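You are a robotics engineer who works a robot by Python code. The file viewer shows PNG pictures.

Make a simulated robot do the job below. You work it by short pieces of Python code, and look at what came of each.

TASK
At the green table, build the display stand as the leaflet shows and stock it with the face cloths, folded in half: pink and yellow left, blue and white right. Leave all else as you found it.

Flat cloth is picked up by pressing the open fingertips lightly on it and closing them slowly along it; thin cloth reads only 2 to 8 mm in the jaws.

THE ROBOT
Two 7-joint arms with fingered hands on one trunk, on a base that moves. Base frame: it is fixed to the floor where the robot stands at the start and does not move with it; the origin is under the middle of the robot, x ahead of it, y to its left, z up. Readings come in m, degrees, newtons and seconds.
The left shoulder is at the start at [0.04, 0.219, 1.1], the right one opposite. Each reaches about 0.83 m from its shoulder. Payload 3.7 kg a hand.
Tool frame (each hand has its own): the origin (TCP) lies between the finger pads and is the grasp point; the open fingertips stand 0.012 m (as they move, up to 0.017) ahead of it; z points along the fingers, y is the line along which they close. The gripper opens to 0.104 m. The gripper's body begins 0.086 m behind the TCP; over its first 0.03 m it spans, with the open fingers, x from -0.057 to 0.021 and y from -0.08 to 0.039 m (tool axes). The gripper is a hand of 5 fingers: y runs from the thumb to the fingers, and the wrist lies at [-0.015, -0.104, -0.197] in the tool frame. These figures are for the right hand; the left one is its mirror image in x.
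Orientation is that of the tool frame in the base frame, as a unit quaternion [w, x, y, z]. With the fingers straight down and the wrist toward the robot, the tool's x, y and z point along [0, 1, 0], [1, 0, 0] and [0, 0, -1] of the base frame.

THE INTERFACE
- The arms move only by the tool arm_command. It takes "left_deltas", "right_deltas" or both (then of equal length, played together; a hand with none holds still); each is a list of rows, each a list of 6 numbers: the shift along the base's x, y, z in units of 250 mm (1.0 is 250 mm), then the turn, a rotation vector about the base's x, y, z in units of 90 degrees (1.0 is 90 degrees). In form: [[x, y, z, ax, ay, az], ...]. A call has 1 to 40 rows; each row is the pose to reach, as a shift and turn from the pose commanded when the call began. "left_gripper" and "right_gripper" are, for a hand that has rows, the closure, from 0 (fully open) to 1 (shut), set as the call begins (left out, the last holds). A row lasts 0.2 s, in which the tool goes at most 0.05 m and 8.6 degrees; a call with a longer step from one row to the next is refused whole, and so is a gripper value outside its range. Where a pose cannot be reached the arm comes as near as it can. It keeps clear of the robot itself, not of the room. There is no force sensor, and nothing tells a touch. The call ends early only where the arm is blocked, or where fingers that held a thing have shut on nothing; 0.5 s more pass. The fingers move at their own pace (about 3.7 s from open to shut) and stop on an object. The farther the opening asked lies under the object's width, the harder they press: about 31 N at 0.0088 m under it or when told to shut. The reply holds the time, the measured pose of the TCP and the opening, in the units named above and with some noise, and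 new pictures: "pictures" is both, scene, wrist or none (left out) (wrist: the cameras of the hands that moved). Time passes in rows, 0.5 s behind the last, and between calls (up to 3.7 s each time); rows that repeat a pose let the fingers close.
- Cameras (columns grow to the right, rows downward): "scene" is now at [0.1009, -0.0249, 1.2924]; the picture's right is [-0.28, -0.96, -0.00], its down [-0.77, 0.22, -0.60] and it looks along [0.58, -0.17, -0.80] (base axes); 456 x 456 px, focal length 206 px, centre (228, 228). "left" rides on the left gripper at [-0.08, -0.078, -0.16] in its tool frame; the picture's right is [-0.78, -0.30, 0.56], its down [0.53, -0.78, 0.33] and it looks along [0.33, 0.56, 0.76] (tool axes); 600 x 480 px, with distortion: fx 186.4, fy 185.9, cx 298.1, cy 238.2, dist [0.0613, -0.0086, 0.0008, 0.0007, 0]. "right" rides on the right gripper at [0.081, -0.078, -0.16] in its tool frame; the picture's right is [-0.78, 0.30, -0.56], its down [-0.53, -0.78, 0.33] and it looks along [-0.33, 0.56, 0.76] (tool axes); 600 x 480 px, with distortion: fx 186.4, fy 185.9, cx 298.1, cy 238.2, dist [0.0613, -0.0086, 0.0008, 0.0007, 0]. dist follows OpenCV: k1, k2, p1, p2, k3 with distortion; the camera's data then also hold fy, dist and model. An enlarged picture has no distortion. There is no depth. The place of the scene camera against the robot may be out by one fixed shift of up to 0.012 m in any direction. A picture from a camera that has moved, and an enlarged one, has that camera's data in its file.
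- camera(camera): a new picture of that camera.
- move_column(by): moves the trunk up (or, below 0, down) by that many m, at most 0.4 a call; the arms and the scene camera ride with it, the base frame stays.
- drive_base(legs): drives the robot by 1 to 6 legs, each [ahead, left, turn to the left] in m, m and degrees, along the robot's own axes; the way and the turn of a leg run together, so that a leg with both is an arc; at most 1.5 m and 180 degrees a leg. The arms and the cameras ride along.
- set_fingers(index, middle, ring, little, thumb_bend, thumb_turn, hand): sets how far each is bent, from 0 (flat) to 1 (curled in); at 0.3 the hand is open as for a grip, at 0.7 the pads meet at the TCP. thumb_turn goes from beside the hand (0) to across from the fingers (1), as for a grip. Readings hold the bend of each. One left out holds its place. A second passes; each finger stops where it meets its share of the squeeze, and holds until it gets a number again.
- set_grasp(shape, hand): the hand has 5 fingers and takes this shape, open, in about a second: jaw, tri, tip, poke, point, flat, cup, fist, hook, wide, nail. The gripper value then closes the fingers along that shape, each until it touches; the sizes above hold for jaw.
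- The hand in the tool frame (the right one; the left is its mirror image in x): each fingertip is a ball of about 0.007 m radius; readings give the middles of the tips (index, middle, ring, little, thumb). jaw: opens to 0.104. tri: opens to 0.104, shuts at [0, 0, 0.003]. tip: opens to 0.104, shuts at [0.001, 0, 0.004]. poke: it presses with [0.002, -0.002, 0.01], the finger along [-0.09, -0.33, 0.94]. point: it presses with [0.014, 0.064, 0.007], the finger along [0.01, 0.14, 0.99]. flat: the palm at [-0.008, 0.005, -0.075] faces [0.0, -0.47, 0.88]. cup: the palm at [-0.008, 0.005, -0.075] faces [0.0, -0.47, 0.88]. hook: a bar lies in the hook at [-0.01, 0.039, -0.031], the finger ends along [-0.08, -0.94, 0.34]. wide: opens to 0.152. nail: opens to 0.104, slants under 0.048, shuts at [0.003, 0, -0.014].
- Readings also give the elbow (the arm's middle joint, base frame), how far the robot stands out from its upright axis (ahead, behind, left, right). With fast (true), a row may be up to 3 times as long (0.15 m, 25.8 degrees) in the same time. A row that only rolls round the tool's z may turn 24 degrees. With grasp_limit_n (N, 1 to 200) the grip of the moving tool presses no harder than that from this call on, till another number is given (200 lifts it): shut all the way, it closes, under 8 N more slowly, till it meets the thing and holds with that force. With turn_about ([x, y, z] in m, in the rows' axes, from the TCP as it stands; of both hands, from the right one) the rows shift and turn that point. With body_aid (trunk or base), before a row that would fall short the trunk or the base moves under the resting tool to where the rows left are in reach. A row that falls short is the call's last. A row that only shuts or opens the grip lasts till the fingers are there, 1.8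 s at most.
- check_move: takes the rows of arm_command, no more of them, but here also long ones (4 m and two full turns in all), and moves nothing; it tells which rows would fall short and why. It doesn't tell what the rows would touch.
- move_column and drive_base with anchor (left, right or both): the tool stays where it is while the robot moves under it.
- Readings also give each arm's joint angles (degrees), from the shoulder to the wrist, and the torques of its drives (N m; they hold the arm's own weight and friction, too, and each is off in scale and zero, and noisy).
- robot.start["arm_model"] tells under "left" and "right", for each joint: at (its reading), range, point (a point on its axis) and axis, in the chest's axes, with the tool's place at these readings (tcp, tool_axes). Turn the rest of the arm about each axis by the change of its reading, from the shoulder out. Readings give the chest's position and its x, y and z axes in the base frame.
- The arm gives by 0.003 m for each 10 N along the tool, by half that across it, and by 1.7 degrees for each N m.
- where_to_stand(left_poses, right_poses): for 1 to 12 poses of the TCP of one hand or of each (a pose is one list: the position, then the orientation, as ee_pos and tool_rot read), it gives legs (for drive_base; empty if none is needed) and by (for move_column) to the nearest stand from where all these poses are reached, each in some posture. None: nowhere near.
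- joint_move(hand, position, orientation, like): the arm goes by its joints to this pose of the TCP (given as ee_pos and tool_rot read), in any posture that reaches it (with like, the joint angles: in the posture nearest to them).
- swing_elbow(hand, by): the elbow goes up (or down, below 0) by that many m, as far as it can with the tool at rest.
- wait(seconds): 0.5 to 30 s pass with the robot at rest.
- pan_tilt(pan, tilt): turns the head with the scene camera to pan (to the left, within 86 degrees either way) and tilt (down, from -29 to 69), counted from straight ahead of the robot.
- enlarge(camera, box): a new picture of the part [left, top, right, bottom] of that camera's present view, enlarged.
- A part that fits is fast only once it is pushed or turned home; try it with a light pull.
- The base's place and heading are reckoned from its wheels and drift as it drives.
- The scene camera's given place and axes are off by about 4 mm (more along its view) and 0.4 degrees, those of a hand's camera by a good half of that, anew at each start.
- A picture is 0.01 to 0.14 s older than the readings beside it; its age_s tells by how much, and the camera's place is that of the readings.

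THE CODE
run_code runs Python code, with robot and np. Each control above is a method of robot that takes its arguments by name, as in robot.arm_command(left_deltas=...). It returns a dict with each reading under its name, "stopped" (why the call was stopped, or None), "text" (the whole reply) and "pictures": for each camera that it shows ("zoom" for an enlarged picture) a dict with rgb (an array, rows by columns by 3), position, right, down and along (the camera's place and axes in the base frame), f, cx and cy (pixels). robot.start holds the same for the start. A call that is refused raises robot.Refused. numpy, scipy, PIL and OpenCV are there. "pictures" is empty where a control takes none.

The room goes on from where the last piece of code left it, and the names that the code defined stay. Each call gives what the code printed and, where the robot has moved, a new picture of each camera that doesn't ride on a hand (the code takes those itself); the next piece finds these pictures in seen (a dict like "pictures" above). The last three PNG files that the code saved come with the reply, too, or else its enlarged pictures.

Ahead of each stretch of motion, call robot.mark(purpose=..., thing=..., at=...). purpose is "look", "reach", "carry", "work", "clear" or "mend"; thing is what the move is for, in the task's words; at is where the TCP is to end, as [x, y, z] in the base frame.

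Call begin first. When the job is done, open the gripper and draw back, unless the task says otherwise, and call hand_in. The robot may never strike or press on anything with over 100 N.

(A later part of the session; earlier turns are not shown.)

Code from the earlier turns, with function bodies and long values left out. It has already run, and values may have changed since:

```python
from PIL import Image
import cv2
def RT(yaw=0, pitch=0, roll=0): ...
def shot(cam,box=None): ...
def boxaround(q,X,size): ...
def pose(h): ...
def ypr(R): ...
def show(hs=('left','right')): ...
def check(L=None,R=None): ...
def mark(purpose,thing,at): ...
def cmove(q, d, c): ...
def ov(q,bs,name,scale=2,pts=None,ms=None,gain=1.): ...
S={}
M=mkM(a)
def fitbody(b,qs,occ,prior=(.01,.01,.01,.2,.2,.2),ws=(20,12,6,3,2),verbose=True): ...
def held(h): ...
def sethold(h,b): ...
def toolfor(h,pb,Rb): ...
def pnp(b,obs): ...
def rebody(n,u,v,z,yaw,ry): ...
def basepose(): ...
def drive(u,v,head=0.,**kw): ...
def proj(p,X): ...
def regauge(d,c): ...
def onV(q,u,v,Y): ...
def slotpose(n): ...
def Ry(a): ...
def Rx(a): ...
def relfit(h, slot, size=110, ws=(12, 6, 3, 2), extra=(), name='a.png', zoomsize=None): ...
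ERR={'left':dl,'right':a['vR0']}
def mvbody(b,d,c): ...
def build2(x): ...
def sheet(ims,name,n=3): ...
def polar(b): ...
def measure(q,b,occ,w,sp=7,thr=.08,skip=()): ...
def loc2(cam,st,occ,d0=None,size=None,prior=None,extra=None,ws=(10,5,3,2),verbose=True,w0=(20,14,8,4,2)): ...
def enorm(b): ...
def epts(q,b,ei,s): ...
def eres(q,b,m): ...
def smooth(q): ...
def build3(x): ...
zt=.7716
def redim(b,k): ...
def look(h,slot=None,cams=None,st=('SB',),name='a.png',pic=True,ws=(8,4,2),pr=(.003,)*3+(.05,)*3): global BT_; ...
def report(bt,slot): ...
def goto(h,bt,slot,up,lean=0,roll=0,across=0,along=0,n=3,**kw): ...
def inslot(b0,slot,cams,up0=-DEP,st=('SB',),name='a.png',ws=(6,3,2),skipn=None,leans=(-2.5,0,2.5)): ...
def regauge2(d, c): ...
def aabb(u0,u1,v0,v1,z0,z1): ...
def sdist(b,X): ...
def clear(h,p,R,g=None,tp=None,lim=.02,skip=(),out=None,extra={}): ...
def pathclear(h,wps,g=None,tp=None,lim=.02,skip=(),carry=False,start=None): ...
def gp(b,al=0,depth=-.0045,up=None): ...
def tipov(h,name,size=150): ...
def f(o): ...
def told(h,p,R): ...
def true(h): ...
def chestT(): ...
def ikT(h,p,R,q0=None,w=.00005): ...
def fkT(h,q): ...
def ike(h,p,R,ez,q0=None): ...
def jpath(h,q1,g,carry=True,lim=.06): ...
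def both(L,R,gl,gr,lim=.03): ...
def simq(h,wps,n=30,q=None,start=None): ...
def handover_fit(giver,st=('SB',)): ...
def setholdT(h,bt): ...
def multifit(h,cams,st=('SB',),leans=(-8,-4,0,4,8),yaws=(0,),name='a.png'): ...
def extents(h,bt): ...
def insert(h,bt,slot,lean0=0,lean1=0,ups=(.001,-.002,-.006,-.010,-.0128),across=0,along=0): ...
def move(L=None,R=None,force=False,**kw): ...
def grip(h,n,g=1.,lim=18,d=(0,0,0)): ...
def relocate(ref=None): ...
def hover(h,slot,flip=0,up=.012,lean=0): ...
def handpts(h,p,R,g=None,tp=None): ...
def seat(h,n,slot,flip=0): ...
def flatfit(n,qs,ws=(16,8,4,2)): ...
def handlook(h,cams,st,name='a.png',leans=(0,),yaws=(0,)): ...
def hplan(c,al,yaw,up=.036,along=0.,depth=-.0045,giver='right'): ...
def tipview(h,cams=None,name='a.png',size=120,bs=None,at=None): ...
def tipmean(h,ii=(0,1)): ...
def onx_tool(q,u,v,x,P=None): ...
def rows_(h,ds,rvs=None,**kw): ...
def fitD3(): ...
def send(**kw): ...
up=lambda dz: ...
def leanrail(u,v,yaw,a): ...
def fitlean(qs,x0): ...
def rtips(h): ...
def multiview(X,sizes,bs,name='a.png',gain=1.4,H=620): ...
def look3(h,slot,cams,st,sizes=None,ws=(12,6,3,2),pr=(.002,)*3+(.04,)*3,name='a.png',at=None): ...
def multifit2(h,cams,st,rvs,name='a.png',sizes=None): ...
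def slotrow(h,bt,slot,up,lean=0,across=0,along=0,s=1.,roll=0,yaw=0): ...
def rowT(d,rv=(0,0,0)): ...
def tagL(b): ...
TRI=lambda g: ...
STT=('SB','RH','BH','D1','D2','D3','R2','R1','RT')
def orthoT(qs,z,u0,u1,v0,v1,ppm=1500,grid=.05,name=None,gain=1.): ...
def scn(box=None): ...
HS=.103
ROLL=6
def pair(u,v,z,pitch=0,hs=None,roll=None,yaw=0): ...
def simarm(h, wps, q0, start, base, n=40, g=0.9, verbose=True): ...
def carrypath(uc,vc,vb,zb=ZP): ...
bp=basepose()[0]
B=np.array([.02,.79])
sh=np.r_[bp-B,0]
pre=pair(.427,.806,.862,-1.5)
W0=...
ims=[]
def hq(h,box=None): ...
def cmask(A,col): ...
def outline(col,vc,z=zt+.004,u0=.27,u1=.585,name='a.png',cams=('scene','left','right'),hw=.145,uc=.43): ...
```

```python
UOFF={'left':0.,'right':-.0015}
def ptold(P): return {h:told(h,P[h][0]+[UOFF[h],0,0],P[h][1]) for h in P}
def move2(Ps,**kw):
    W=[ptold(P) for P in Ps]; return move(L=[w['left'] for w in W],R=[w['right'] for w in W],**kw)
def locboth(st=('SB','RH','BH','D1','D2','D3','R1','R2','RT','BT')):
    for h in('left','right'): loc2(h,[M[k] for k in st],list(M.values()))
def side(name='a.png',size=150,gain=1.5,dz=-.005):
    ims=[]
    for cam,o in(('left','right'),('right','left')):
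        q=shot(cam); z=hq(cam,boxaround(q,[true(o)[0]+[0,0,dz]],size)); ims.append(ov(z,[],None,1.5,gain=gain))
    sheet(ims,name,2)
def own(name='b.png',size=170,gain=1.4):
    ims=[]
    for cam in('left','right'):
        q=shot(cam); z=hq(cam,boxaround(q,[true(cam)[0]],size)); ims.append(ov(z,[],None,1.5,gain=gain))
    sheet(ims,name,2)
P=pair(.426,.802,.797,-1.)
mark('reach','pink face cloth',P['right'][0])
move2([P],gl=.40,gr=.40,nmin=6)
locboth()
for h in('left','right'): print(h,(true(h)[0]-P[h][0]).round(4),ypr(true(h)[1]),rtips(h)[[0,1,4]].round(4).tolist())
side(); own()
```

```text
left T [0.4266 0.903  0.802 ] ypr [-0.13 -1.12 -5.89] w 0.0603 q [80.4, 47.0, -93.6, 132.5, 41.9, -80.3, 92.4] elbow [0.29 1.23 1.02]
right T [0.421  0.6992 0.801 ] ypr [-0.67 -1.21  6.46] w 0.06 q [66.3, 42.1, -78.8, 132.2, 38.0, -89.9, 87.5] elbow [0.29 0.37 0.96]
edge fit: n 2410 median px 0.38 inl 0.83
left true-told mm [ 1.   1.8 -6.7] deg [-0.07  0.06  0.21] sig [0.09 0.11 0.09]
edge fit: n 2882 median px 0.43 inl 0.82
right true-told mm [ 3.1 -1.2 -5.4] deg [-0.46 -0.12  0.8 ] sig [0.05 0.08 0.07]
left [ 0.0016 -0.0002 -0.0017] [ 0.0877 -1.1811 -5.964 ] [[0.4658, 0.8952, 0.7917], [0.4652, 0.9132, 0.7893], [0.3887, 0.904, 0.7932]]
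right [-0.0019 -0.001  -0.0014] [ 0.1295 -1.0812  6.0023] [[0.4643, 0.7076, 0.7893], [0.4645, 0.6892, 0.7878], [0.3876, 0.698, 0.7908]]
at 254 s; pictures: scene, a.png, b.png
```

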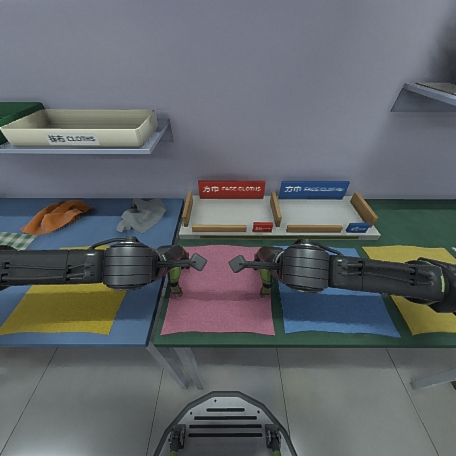

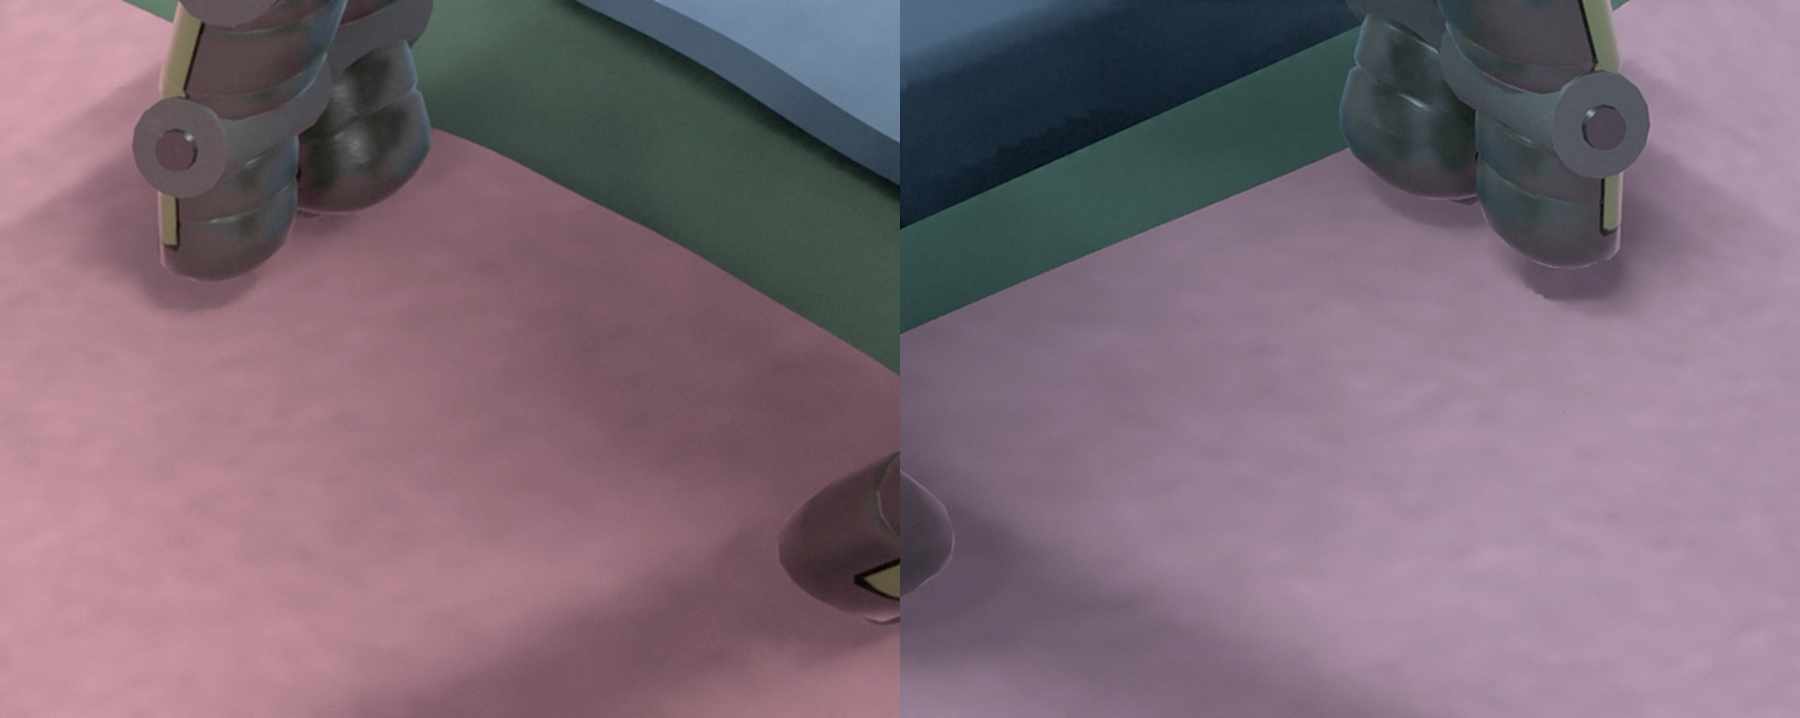

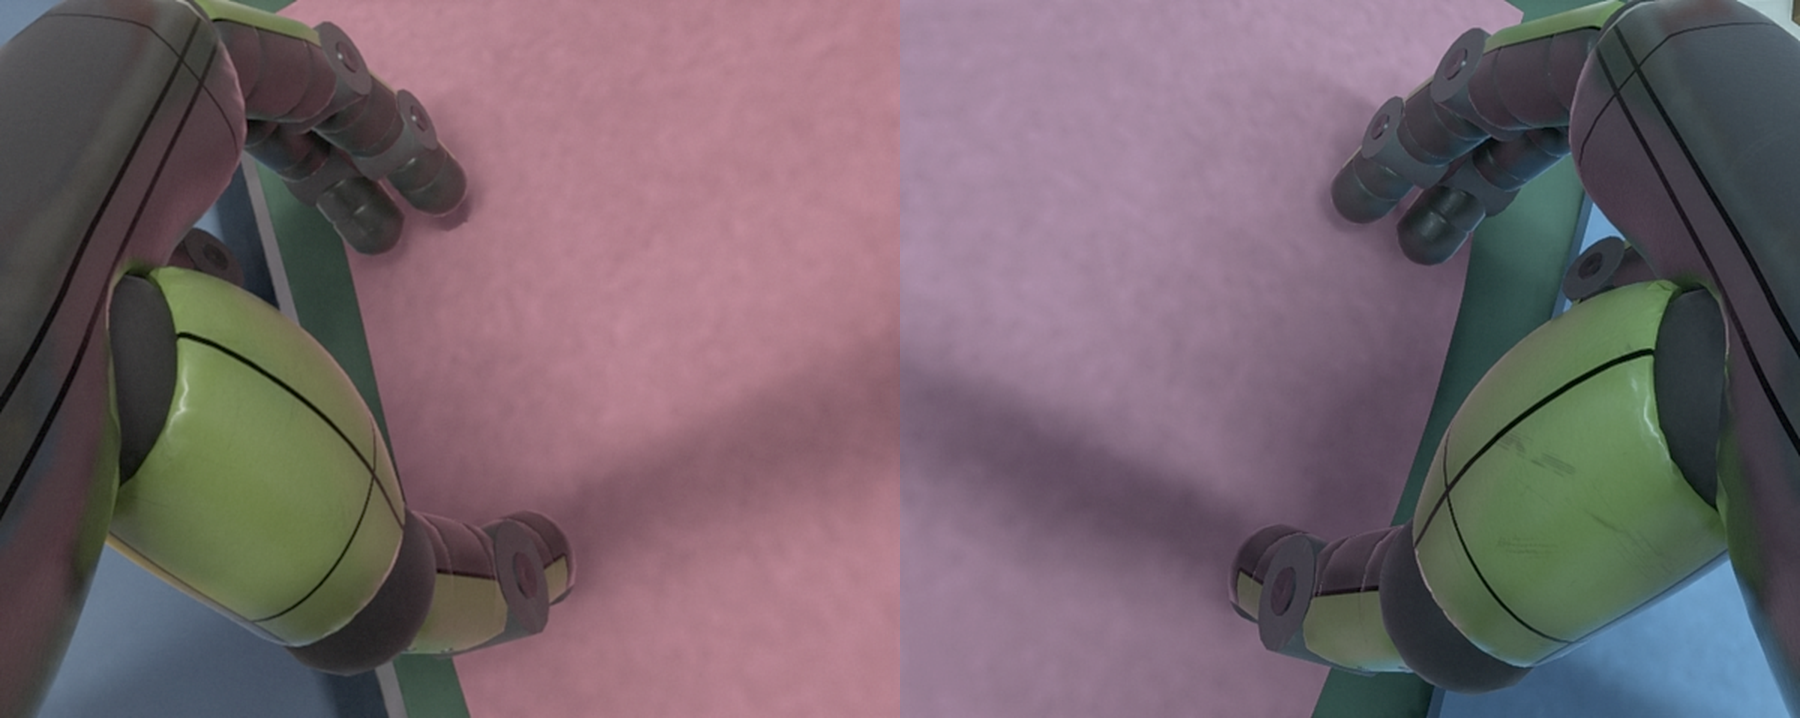

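```python
def both_rows(ds,rvs=None,dl=(0,0,0),dr=(0,0,0),**kw):
    n=len(ds); rvs=rvs if rvs is not None else [(0,0,0)]*n; p0={h:pose(h)[0].copy() for h in('left','right')}
    f=lambda off:[rowT(np.array(d,float)+np.array(off)*min(1,(i+1)/max(1,n-1)),rv) for i,(d,rv) in enumerate(zip(ds,rvs))]
    send(left_deltas=f(dl),right_deltas=f(dr),**kw)
    for h,off in(('left',dl),('right',dr)): print(h,'short',((pose(h)[0]-p0[h]-ds[-1]-np.array(off))*1e3).round(1),'w',S[h+'_width'],(np.array(S[h+'_fingertips'])[[0,1,4]]*1e3).round(1).tolist())
mark('reach','pink face cloth',pose('right')[0]+[0,0,-.0075])
both_rows([(0,0,-.003),(0,0,-.006),(0,0,-.0075)],[(0,-.7,0),(0,-1.3,0),(0,-1.3,0)],dl=(-.0012,0,0),dr=(0,.001,0))
side(size=230,dz=-.008)
```

```text
left T [0.4248 0.9024 0.7949] ypr [-0.47  0.21 -5.87] w 0.0603 q [79.1, 47.1, -94.5, 133.1, 38.5, -80.0, 93.2] elbow [0.28 1.23 1.01]
right T [0.421  0.6995 0.7957] ypr [-0.66  0.26  6.51] w 0.0606 q [65.3, 42.2, -79.8, 132.6, 34.8, -89.4, 88.1] elbow [0.28 0.37 0.96]
left short [-0.6 -0.6  0.4] w 0.0603 [[-9.3, 38.3, 3.8], [8.8, 37.8, 4.3], [-0.5, -38.8, 3.0]]
right short [ 0.  -0.8  2.2] w 0.0606 [[8.8, 37.9, 4.5], [-9.1, 37.6, 3.3], [-0.5, -38.9, 3.5]]
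at 255 s; pictures: scene, a.png
```

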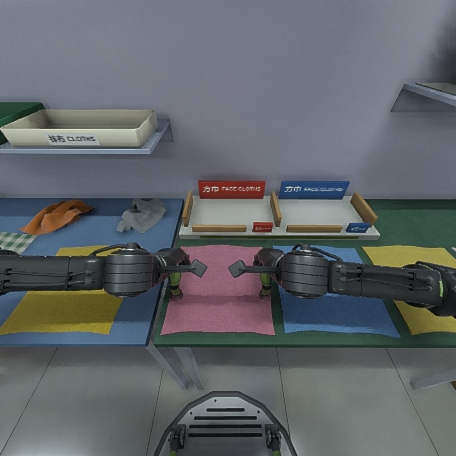

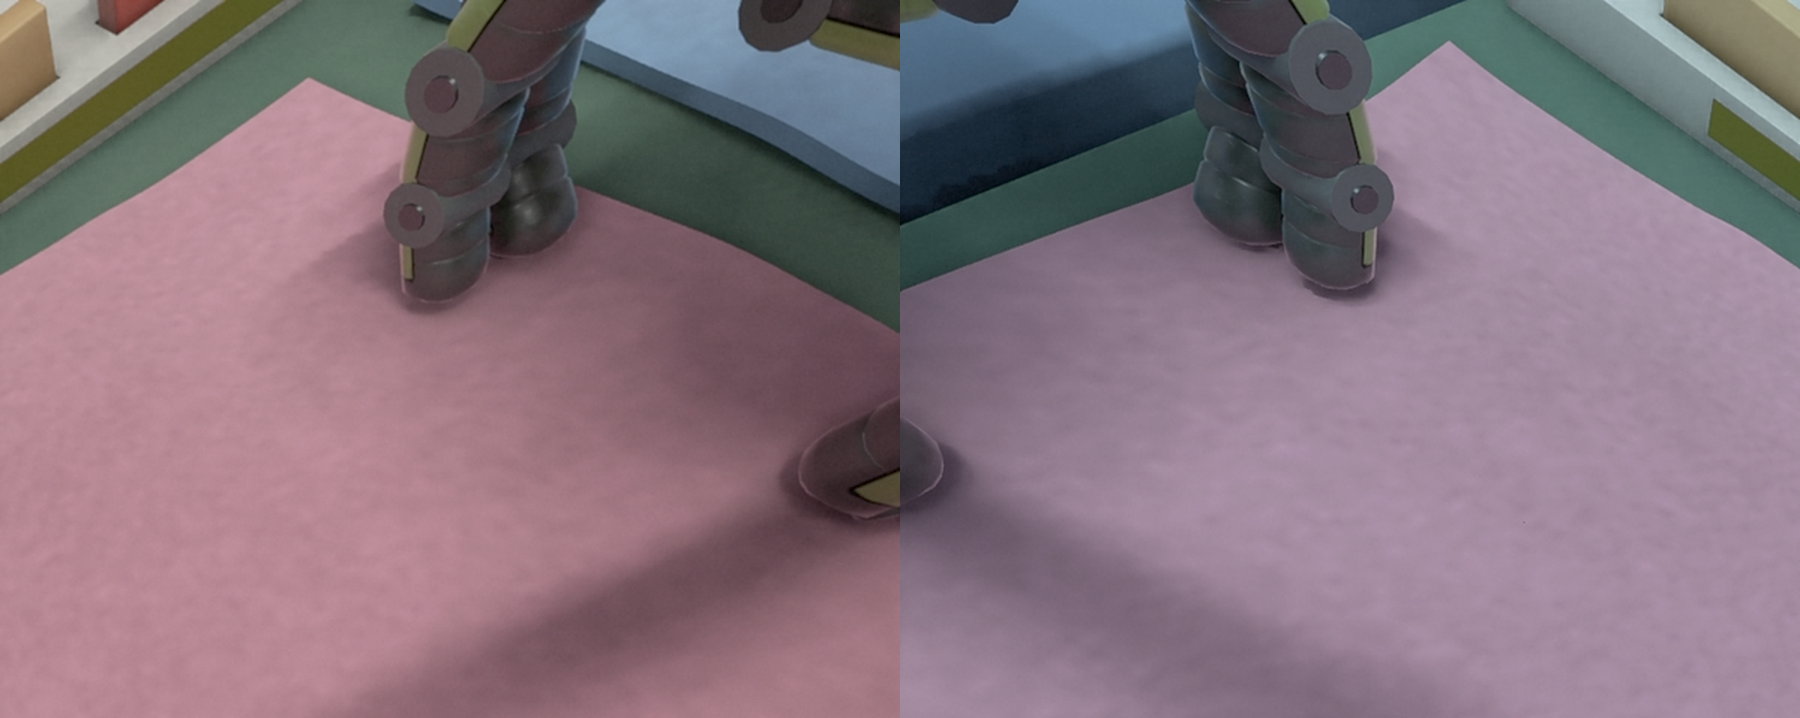

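```python
import inspect
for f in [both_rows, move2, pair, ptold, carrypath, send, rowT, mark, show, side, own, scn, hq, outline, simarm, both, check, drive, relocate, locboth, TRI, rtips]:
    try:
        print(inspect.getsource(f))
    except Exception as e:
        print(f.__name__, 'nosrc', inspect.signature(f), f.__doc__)
show()
```

```text
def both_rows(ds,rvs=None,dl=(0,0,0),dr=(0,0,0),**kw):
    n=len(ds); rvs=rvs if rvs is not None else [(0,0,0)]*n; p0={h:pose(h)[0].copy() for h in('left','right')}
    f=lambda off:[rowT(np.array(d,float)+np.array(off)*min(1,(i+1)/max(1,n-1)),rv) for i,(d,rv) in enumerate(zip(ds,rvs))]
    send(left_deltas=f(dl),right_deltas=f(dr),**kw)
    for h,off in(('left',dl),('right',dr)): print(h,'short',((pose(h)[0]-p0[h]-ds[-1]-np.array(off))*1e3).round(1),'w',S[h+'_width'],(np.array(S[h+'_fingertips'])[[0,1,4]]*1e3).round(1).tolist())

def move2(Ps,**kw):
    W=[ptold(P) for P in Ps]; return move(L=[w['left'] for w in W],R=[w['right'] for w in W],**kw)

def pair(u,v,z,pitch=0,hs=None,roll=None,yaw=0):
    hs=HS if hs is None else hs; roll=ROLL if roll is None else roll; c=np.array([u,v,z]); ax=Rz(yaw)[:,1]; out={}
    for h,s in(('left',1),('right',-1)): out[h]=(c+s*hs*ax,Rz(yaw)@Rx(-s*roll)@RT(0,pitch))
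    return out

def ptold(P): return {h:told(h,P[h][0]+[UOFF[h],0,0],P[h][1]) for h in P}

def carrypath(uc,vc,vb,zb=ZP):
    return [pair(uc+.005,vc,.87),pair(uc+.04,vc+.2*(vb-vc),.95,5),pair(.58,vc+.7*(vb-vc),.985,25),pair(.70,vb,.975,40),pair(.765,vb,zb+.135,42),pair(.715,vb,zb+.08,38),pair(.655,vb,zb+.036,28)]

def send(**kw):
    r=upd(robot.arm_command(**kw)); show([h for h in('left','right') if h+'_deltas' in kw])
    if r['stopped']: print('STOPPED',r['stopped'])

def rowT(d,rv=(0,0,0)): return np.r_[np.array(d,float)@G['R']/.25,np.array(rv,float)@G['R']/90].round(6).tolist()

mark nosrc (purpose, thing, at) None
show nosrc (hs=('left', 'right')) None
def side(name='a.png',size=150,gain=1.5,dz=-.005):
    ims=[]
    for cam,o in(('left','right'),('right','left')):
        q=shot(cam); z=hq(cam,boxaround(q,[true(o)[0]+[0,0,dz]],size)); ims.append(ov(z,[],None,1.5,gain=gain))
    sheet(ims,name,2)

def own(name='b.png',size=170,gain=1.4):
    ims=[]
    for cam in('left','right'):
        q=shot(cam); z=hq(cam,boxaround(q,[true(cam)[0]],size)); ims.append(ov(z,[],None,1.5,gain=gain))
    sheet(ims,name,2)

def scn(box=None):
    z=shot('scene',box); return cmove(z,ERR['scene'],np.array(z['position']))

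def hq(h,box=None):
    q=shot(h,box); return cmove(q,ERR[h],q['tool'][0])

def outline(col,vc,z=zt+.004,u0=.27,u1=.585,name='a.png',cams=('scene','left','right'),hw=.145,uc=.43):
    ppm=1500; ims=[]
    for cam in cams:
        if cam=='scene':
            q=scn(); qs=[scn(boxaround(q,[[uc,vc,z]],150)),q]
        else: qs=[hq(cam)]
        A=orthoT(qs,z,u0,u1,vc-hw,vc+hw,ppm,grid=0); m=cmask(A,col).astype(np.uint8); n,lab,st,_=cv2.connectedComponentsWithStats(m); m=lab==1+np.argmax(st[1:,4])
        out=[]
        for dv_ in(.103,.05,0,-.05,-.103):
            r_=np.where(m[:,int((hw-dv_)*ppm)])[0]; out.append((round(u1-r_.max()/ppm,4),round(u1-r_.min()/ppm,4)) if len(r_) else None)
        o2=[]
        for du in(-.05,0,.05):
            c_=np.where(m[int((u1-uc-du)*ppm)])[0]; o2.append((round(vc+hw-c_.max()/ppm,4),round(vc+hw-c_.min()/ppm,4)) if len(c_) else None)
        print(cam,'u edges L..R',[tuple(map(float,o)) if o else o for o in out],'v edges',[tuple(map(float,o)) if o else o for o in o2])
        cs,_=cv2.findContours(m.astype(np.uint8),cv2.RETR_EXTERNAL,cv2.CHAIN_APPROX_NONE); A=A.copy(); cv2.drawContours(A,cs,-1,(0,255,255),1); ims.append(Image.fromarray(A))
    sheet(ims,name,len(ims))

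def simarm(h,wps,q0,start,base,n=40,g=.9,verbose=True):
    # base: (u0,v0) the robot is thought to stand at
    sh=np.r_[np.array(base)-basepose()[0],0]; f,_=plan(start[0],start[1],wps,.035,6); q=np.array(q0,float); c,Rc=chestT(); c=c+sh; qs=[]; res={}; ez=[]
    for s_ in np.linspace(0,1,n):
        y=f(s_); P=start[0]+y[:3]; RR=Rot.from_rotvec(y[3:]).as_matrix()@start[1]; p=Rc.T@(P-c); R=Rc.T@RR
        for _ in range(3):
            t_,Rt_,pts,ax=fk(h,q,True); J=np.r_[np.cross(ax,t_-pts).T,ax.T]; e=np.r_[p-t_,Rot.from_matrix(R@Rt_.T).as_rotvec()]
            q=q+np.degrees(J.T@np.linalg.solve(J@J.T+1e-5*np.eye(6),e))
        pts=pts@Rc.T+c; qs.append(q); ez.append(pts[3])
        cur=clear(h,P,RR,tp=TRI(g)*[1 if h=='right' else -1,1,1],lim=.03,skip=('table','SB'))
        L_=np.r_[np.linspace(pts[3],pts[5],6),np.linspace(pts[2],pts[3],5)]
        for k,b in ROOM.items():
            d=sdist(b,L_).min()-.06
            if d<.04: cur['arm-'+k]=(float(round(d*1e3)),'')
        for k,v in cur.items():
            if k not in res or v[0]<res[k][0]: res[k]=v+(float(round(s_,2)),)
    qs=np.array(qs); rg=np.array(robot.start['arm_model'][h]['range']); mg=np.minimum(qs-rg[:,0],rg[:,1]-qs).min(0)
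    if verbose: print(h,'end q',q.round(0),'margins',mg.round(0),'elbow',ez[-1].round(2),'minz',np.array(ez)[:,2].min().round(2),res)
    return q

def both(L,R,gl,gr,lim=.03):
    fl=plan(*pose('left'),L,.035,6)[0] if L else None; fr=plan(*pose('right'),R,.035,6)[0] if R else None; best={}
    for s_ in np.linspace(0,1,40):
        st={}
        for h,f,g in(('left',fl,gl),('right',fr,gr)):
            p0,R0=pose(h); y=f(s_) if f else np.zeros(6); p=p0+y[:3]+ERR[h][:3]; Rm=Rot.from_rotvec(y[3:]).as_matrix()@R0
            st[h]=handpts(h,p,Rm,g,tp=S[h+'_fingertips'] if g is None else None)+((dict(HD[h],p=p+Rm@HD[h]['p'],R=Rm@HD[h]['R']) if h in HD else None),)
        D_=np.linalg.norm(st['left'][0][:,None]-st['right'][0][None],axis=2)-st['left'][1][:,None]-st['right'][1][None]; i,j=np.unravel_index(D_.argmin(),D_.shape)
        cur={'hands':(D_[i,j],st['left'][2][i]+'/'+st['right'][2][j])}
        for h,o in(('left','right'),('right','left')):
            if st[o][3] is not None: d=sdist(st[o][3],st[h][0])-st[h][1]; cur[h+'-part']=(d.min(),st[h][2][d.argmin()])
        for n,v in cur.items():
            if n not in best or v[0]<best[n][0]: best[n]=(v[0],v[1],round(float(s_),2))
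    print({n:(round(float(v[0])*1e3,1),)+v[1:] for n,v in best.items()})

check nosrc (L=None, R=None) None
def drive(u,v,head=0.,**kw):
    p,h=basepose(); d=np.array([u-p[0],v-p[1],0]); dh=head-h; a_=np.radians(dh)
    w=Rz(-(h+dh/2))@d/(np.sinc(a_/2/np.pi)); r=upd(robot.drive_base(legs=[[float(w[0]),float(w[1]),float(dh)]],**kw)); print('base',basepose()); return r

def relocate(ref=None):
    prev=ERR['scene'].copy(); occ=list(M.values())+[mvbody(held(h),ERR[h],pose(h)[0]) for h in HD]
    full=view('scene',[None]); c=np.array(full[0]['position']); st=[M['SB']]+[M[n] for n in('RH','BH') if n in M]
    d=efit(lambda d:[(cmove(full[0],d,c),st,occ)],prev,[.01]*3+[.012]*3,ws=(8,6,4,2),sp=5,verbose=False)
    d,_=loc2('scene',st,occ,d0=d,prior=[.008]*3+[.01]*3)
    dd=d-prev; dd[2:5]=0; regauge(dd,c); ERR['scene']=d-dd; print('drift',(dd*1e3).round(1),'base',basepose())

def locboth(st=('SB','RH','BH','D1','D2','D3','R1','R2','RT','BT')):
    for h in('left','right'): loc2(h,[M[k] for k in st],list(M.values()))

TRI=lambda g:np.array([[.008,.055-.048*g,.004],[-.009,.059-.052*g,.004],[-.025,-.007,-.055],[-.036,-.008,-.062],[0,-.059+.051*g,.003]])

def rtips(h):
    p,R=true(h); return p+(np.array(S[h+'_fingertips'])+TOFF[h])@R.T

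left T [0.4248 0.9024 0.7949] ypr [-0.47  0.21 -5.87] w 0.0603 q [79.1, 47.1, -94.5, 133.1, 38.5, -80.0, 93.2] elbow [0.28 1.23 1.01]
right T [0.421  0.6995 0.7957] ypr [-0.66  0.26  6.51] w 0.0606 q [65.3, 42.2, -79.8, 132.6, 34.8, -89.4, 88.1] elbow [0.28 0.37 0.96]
at 255 s; pictures: none, as the robot has not moved
```

```python
side('a.png',170); own('b.png',220)
q=scn(); ov(q,[],'c.png',2)
for h in('left','right'): print(h,true(h)[0].round(4),(rtips(h)[[0,1,4]]).round(4).tolist())
print(UOFF,HS,ROLL)
```

```text
left [0.4258 0.9042 0.7882] [[0.464, 0.8944, 0.7855], [0.4636, 0.9123, 0.7831], [0.387, 0.9036, 0.7852]]
right [0.4241 0.6983 0.7903] [[0.4645, 0.7078, 0.7851], [0.4643, 0.6899, 0.7844], [0.3878, 0.6983, 0.7846]]
{'left': 0.0, 'right': -0.0015} 0.103 6
at 255 s; pictures: a.png, b.png, c.png
```

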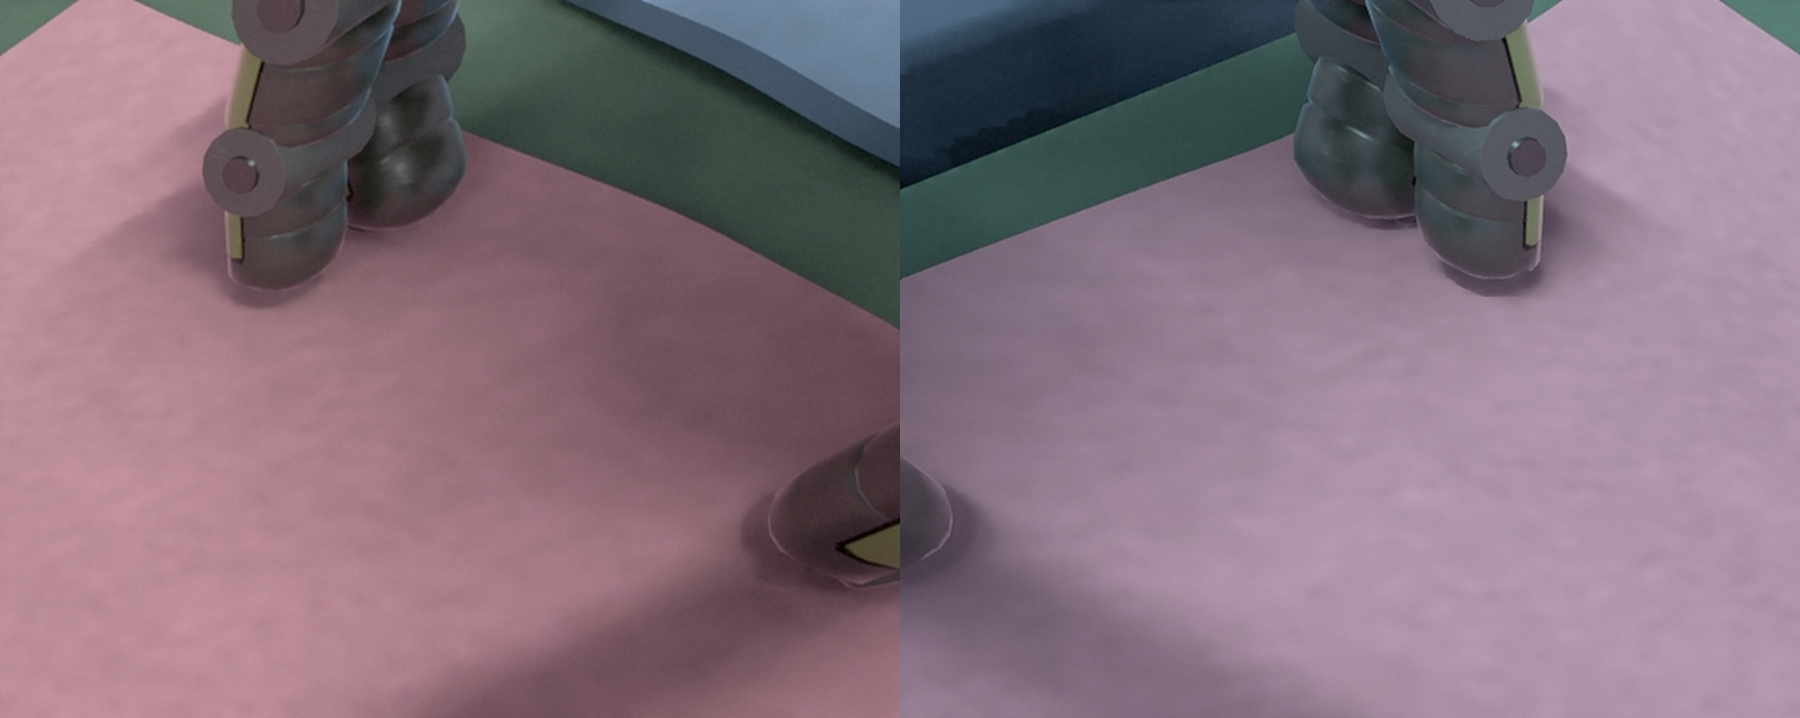

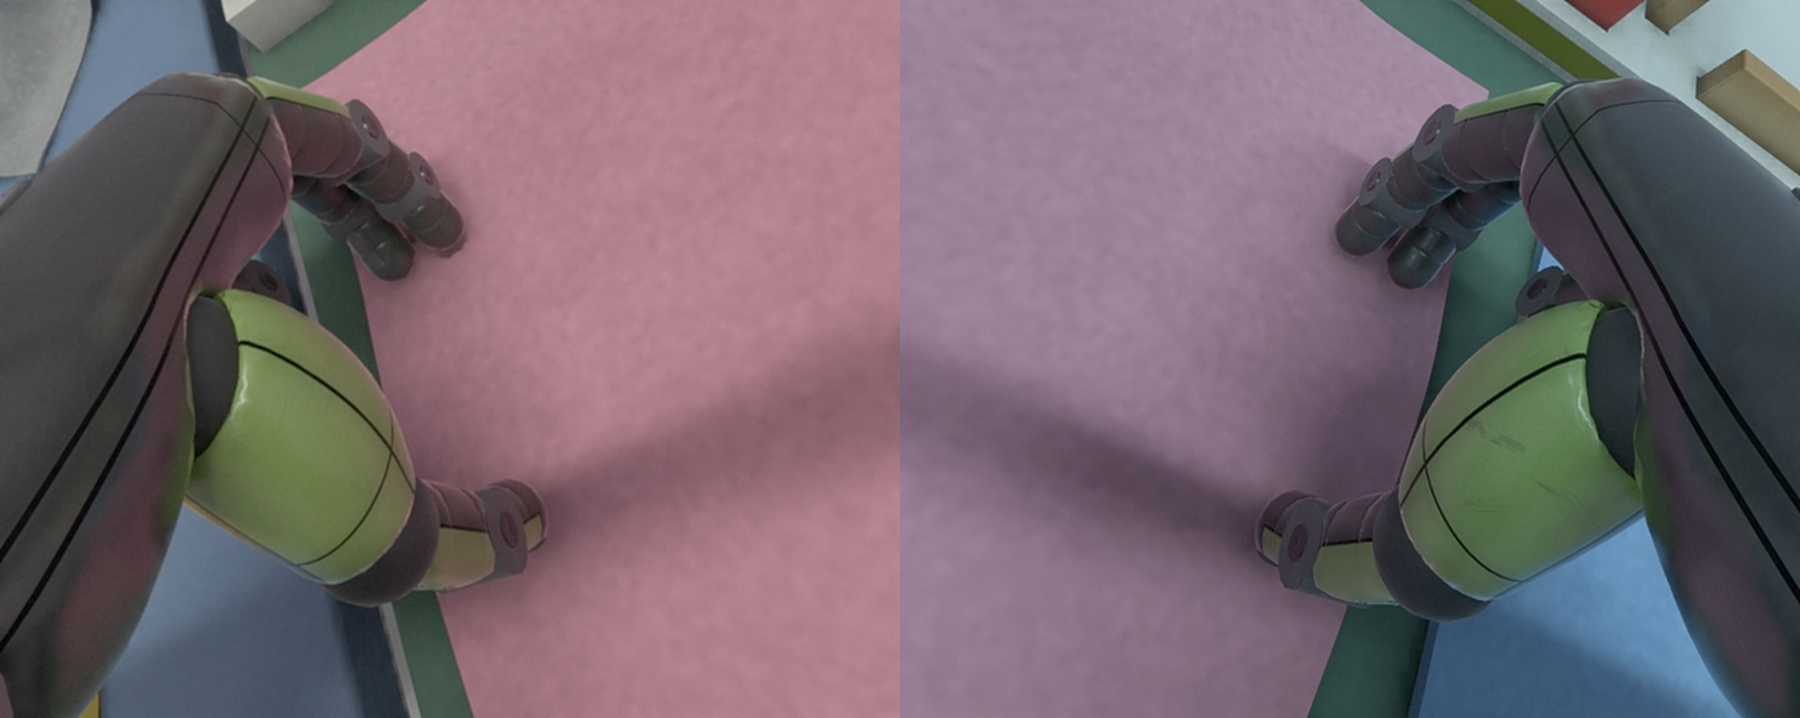

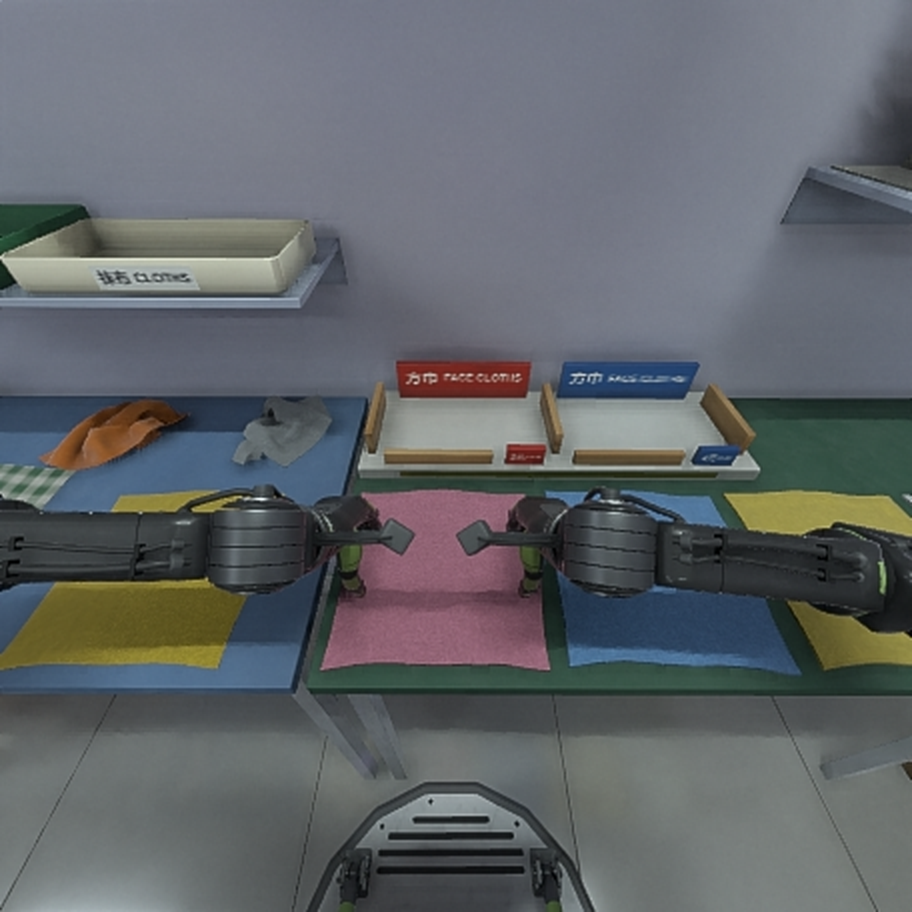

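```python
mark('reach','pink face cloth',[.426,.802,.787])
n=12
Ld=[rowT((0,0,-.002-.001*min(1,i/8))) for i in range(n)]; Rd=[rowT((0,0,-.0003-.001*min(1,i/8))) for i in range(n)]
send(left_deltas=Ld,right_deltas=Rd,left_gripper=1,right_gripper=1)
for h in('left','right'): print(h,S[h+'_width'],(np.array(S[h+'_fingertips'])[[0,1,4]]*1e3).round(1).tolist())
side('a.png',200); own('b.png',260)
```

```text
left T [0.4249 0.9027 0.7927] ypr [-0.47  0.21 -5.87] w 0.0142 q [78.7, 47.1, -94.7, 133.0, 38.0, -79.9, 93.3] elbow [0.28 1.23 1.01]
right T [0.4223 0.7004 0.7949] ypr [-0.6   0.5   6.63] w 0.0214 q [65.1, 42.1, -79.9, 132.5, 34.5, -89.2, 88.1] elbow [0.28 0.37 0.96]
left 0.0142 [[-7.8, -1.9, 3.1], [9.0, 11.2, -0.5], [-0.9, -15.5, 0.9]]
right 0.0214 [[5.7, -2.2, 1.9], [-9.4, 24.7, 2.0], [-0.3, -17.3, 1.5]]
at 259 s; pictures: scene, a.png, b.png
```

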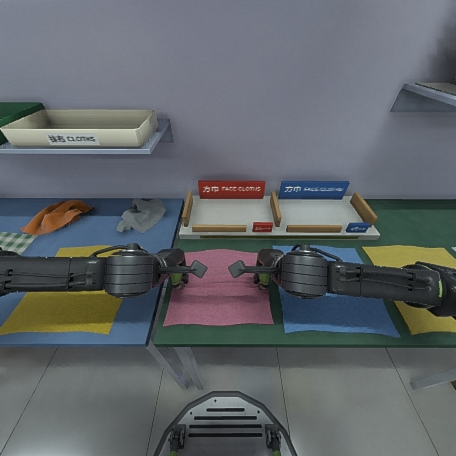

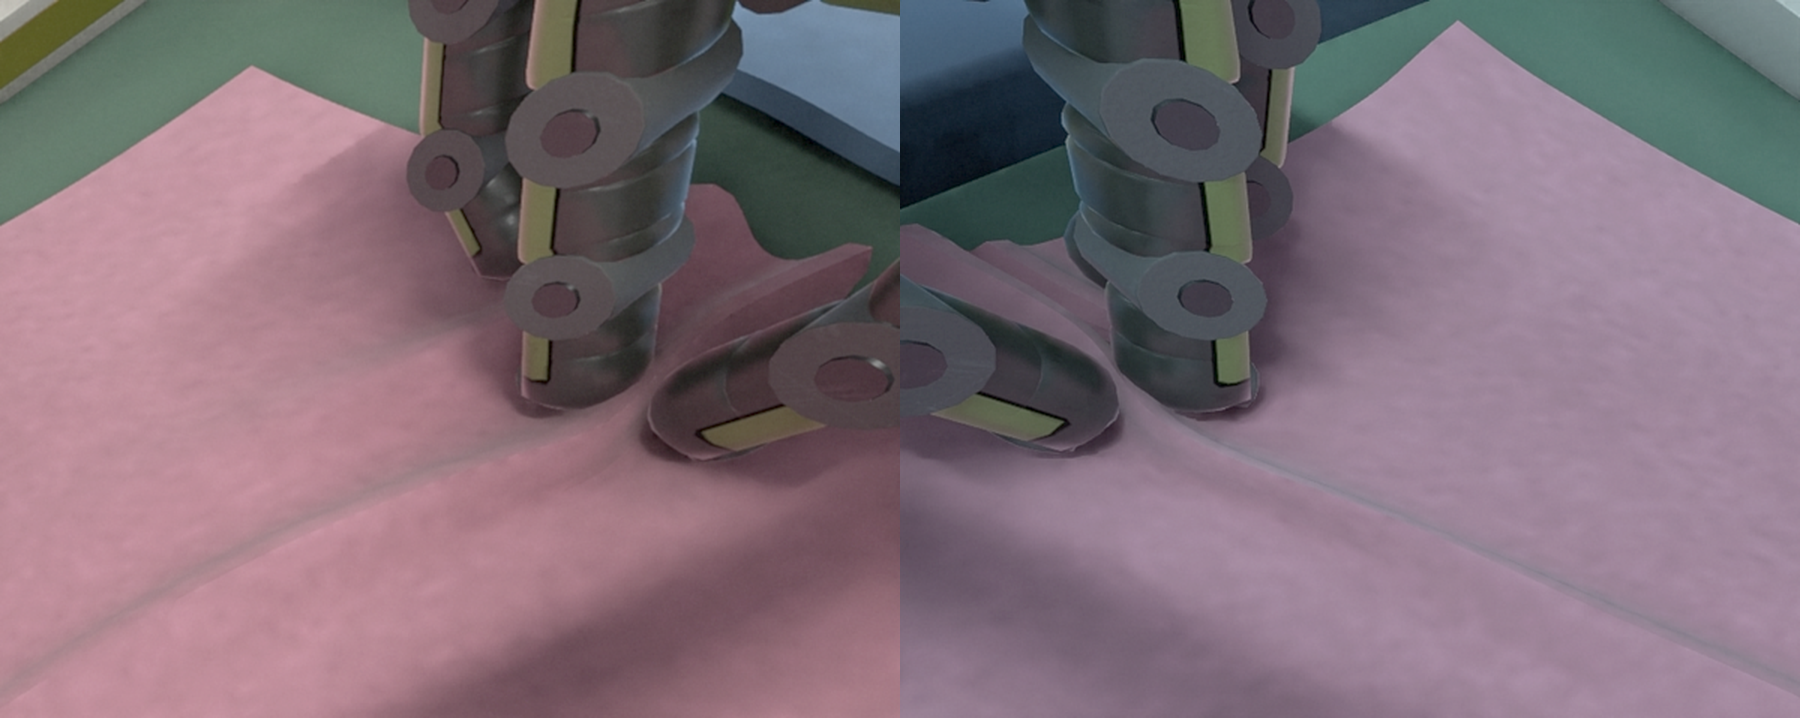

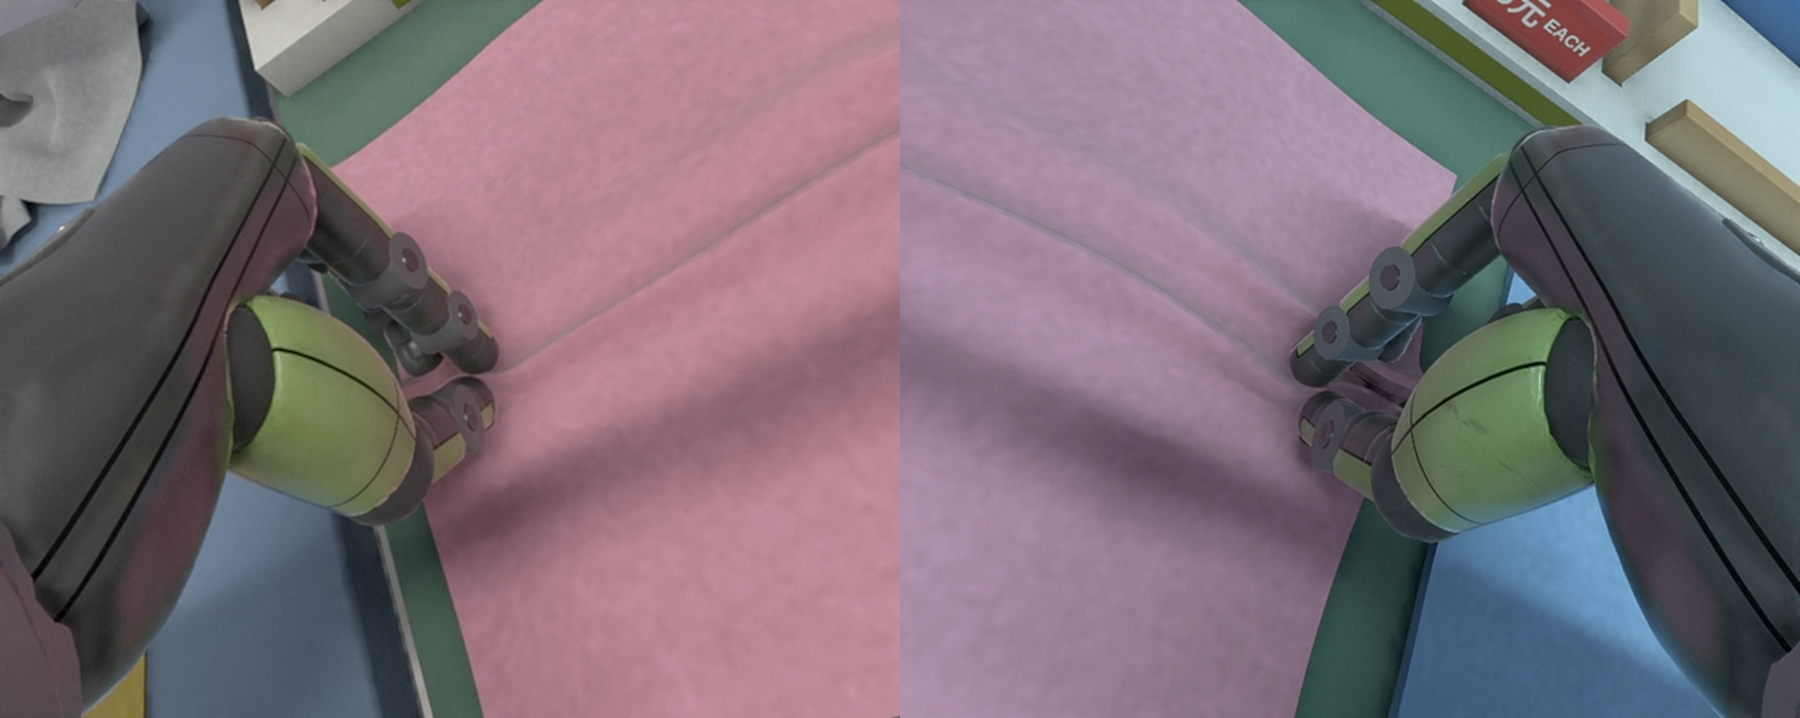

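```python
mark('work','pink face cloth',[.426,.802,.83])
ds=[(0,0,z) for z in (.0015,.003,.0045,.006,.008,.012,.018,.026,.035,.042)]
both_rows(ds)
side('a.png',260); own('b.png',300)
```

```text
left T [0.4243 0.9025 0.8338] ypr [-0.38  0.22 -6.03] w 0.0035 q [84.5, 47.5, -91.4, 134.8, 46.2, -82.6, 92.2] elbow [0.29 1.23 1.04]
right T [0.4209 0.7003 0.8344] ypr [-0.59  0.27  6.52] w 0.0074 q [70.3, 41.6, -76.3, 134.1, 42.2, -93.3, 87.9] elbow [0.29 0.38 0.98]
left short [-0.7 -0.2 -0.9] w 0.0035 [[-9.0, 0.3, 2.7], [8.7, 5.5, 1.7], [-1.0, -13.5, 2.0]]
right short [-1.4 -0.1 -2.5] w 0.0074 [[11.6, -0.7, 3.1], [-8.9, 11.4, 1.1], [0.1, -12.1, 0.6]]
at 262 s; pictures: scene, a.png, b.png
```

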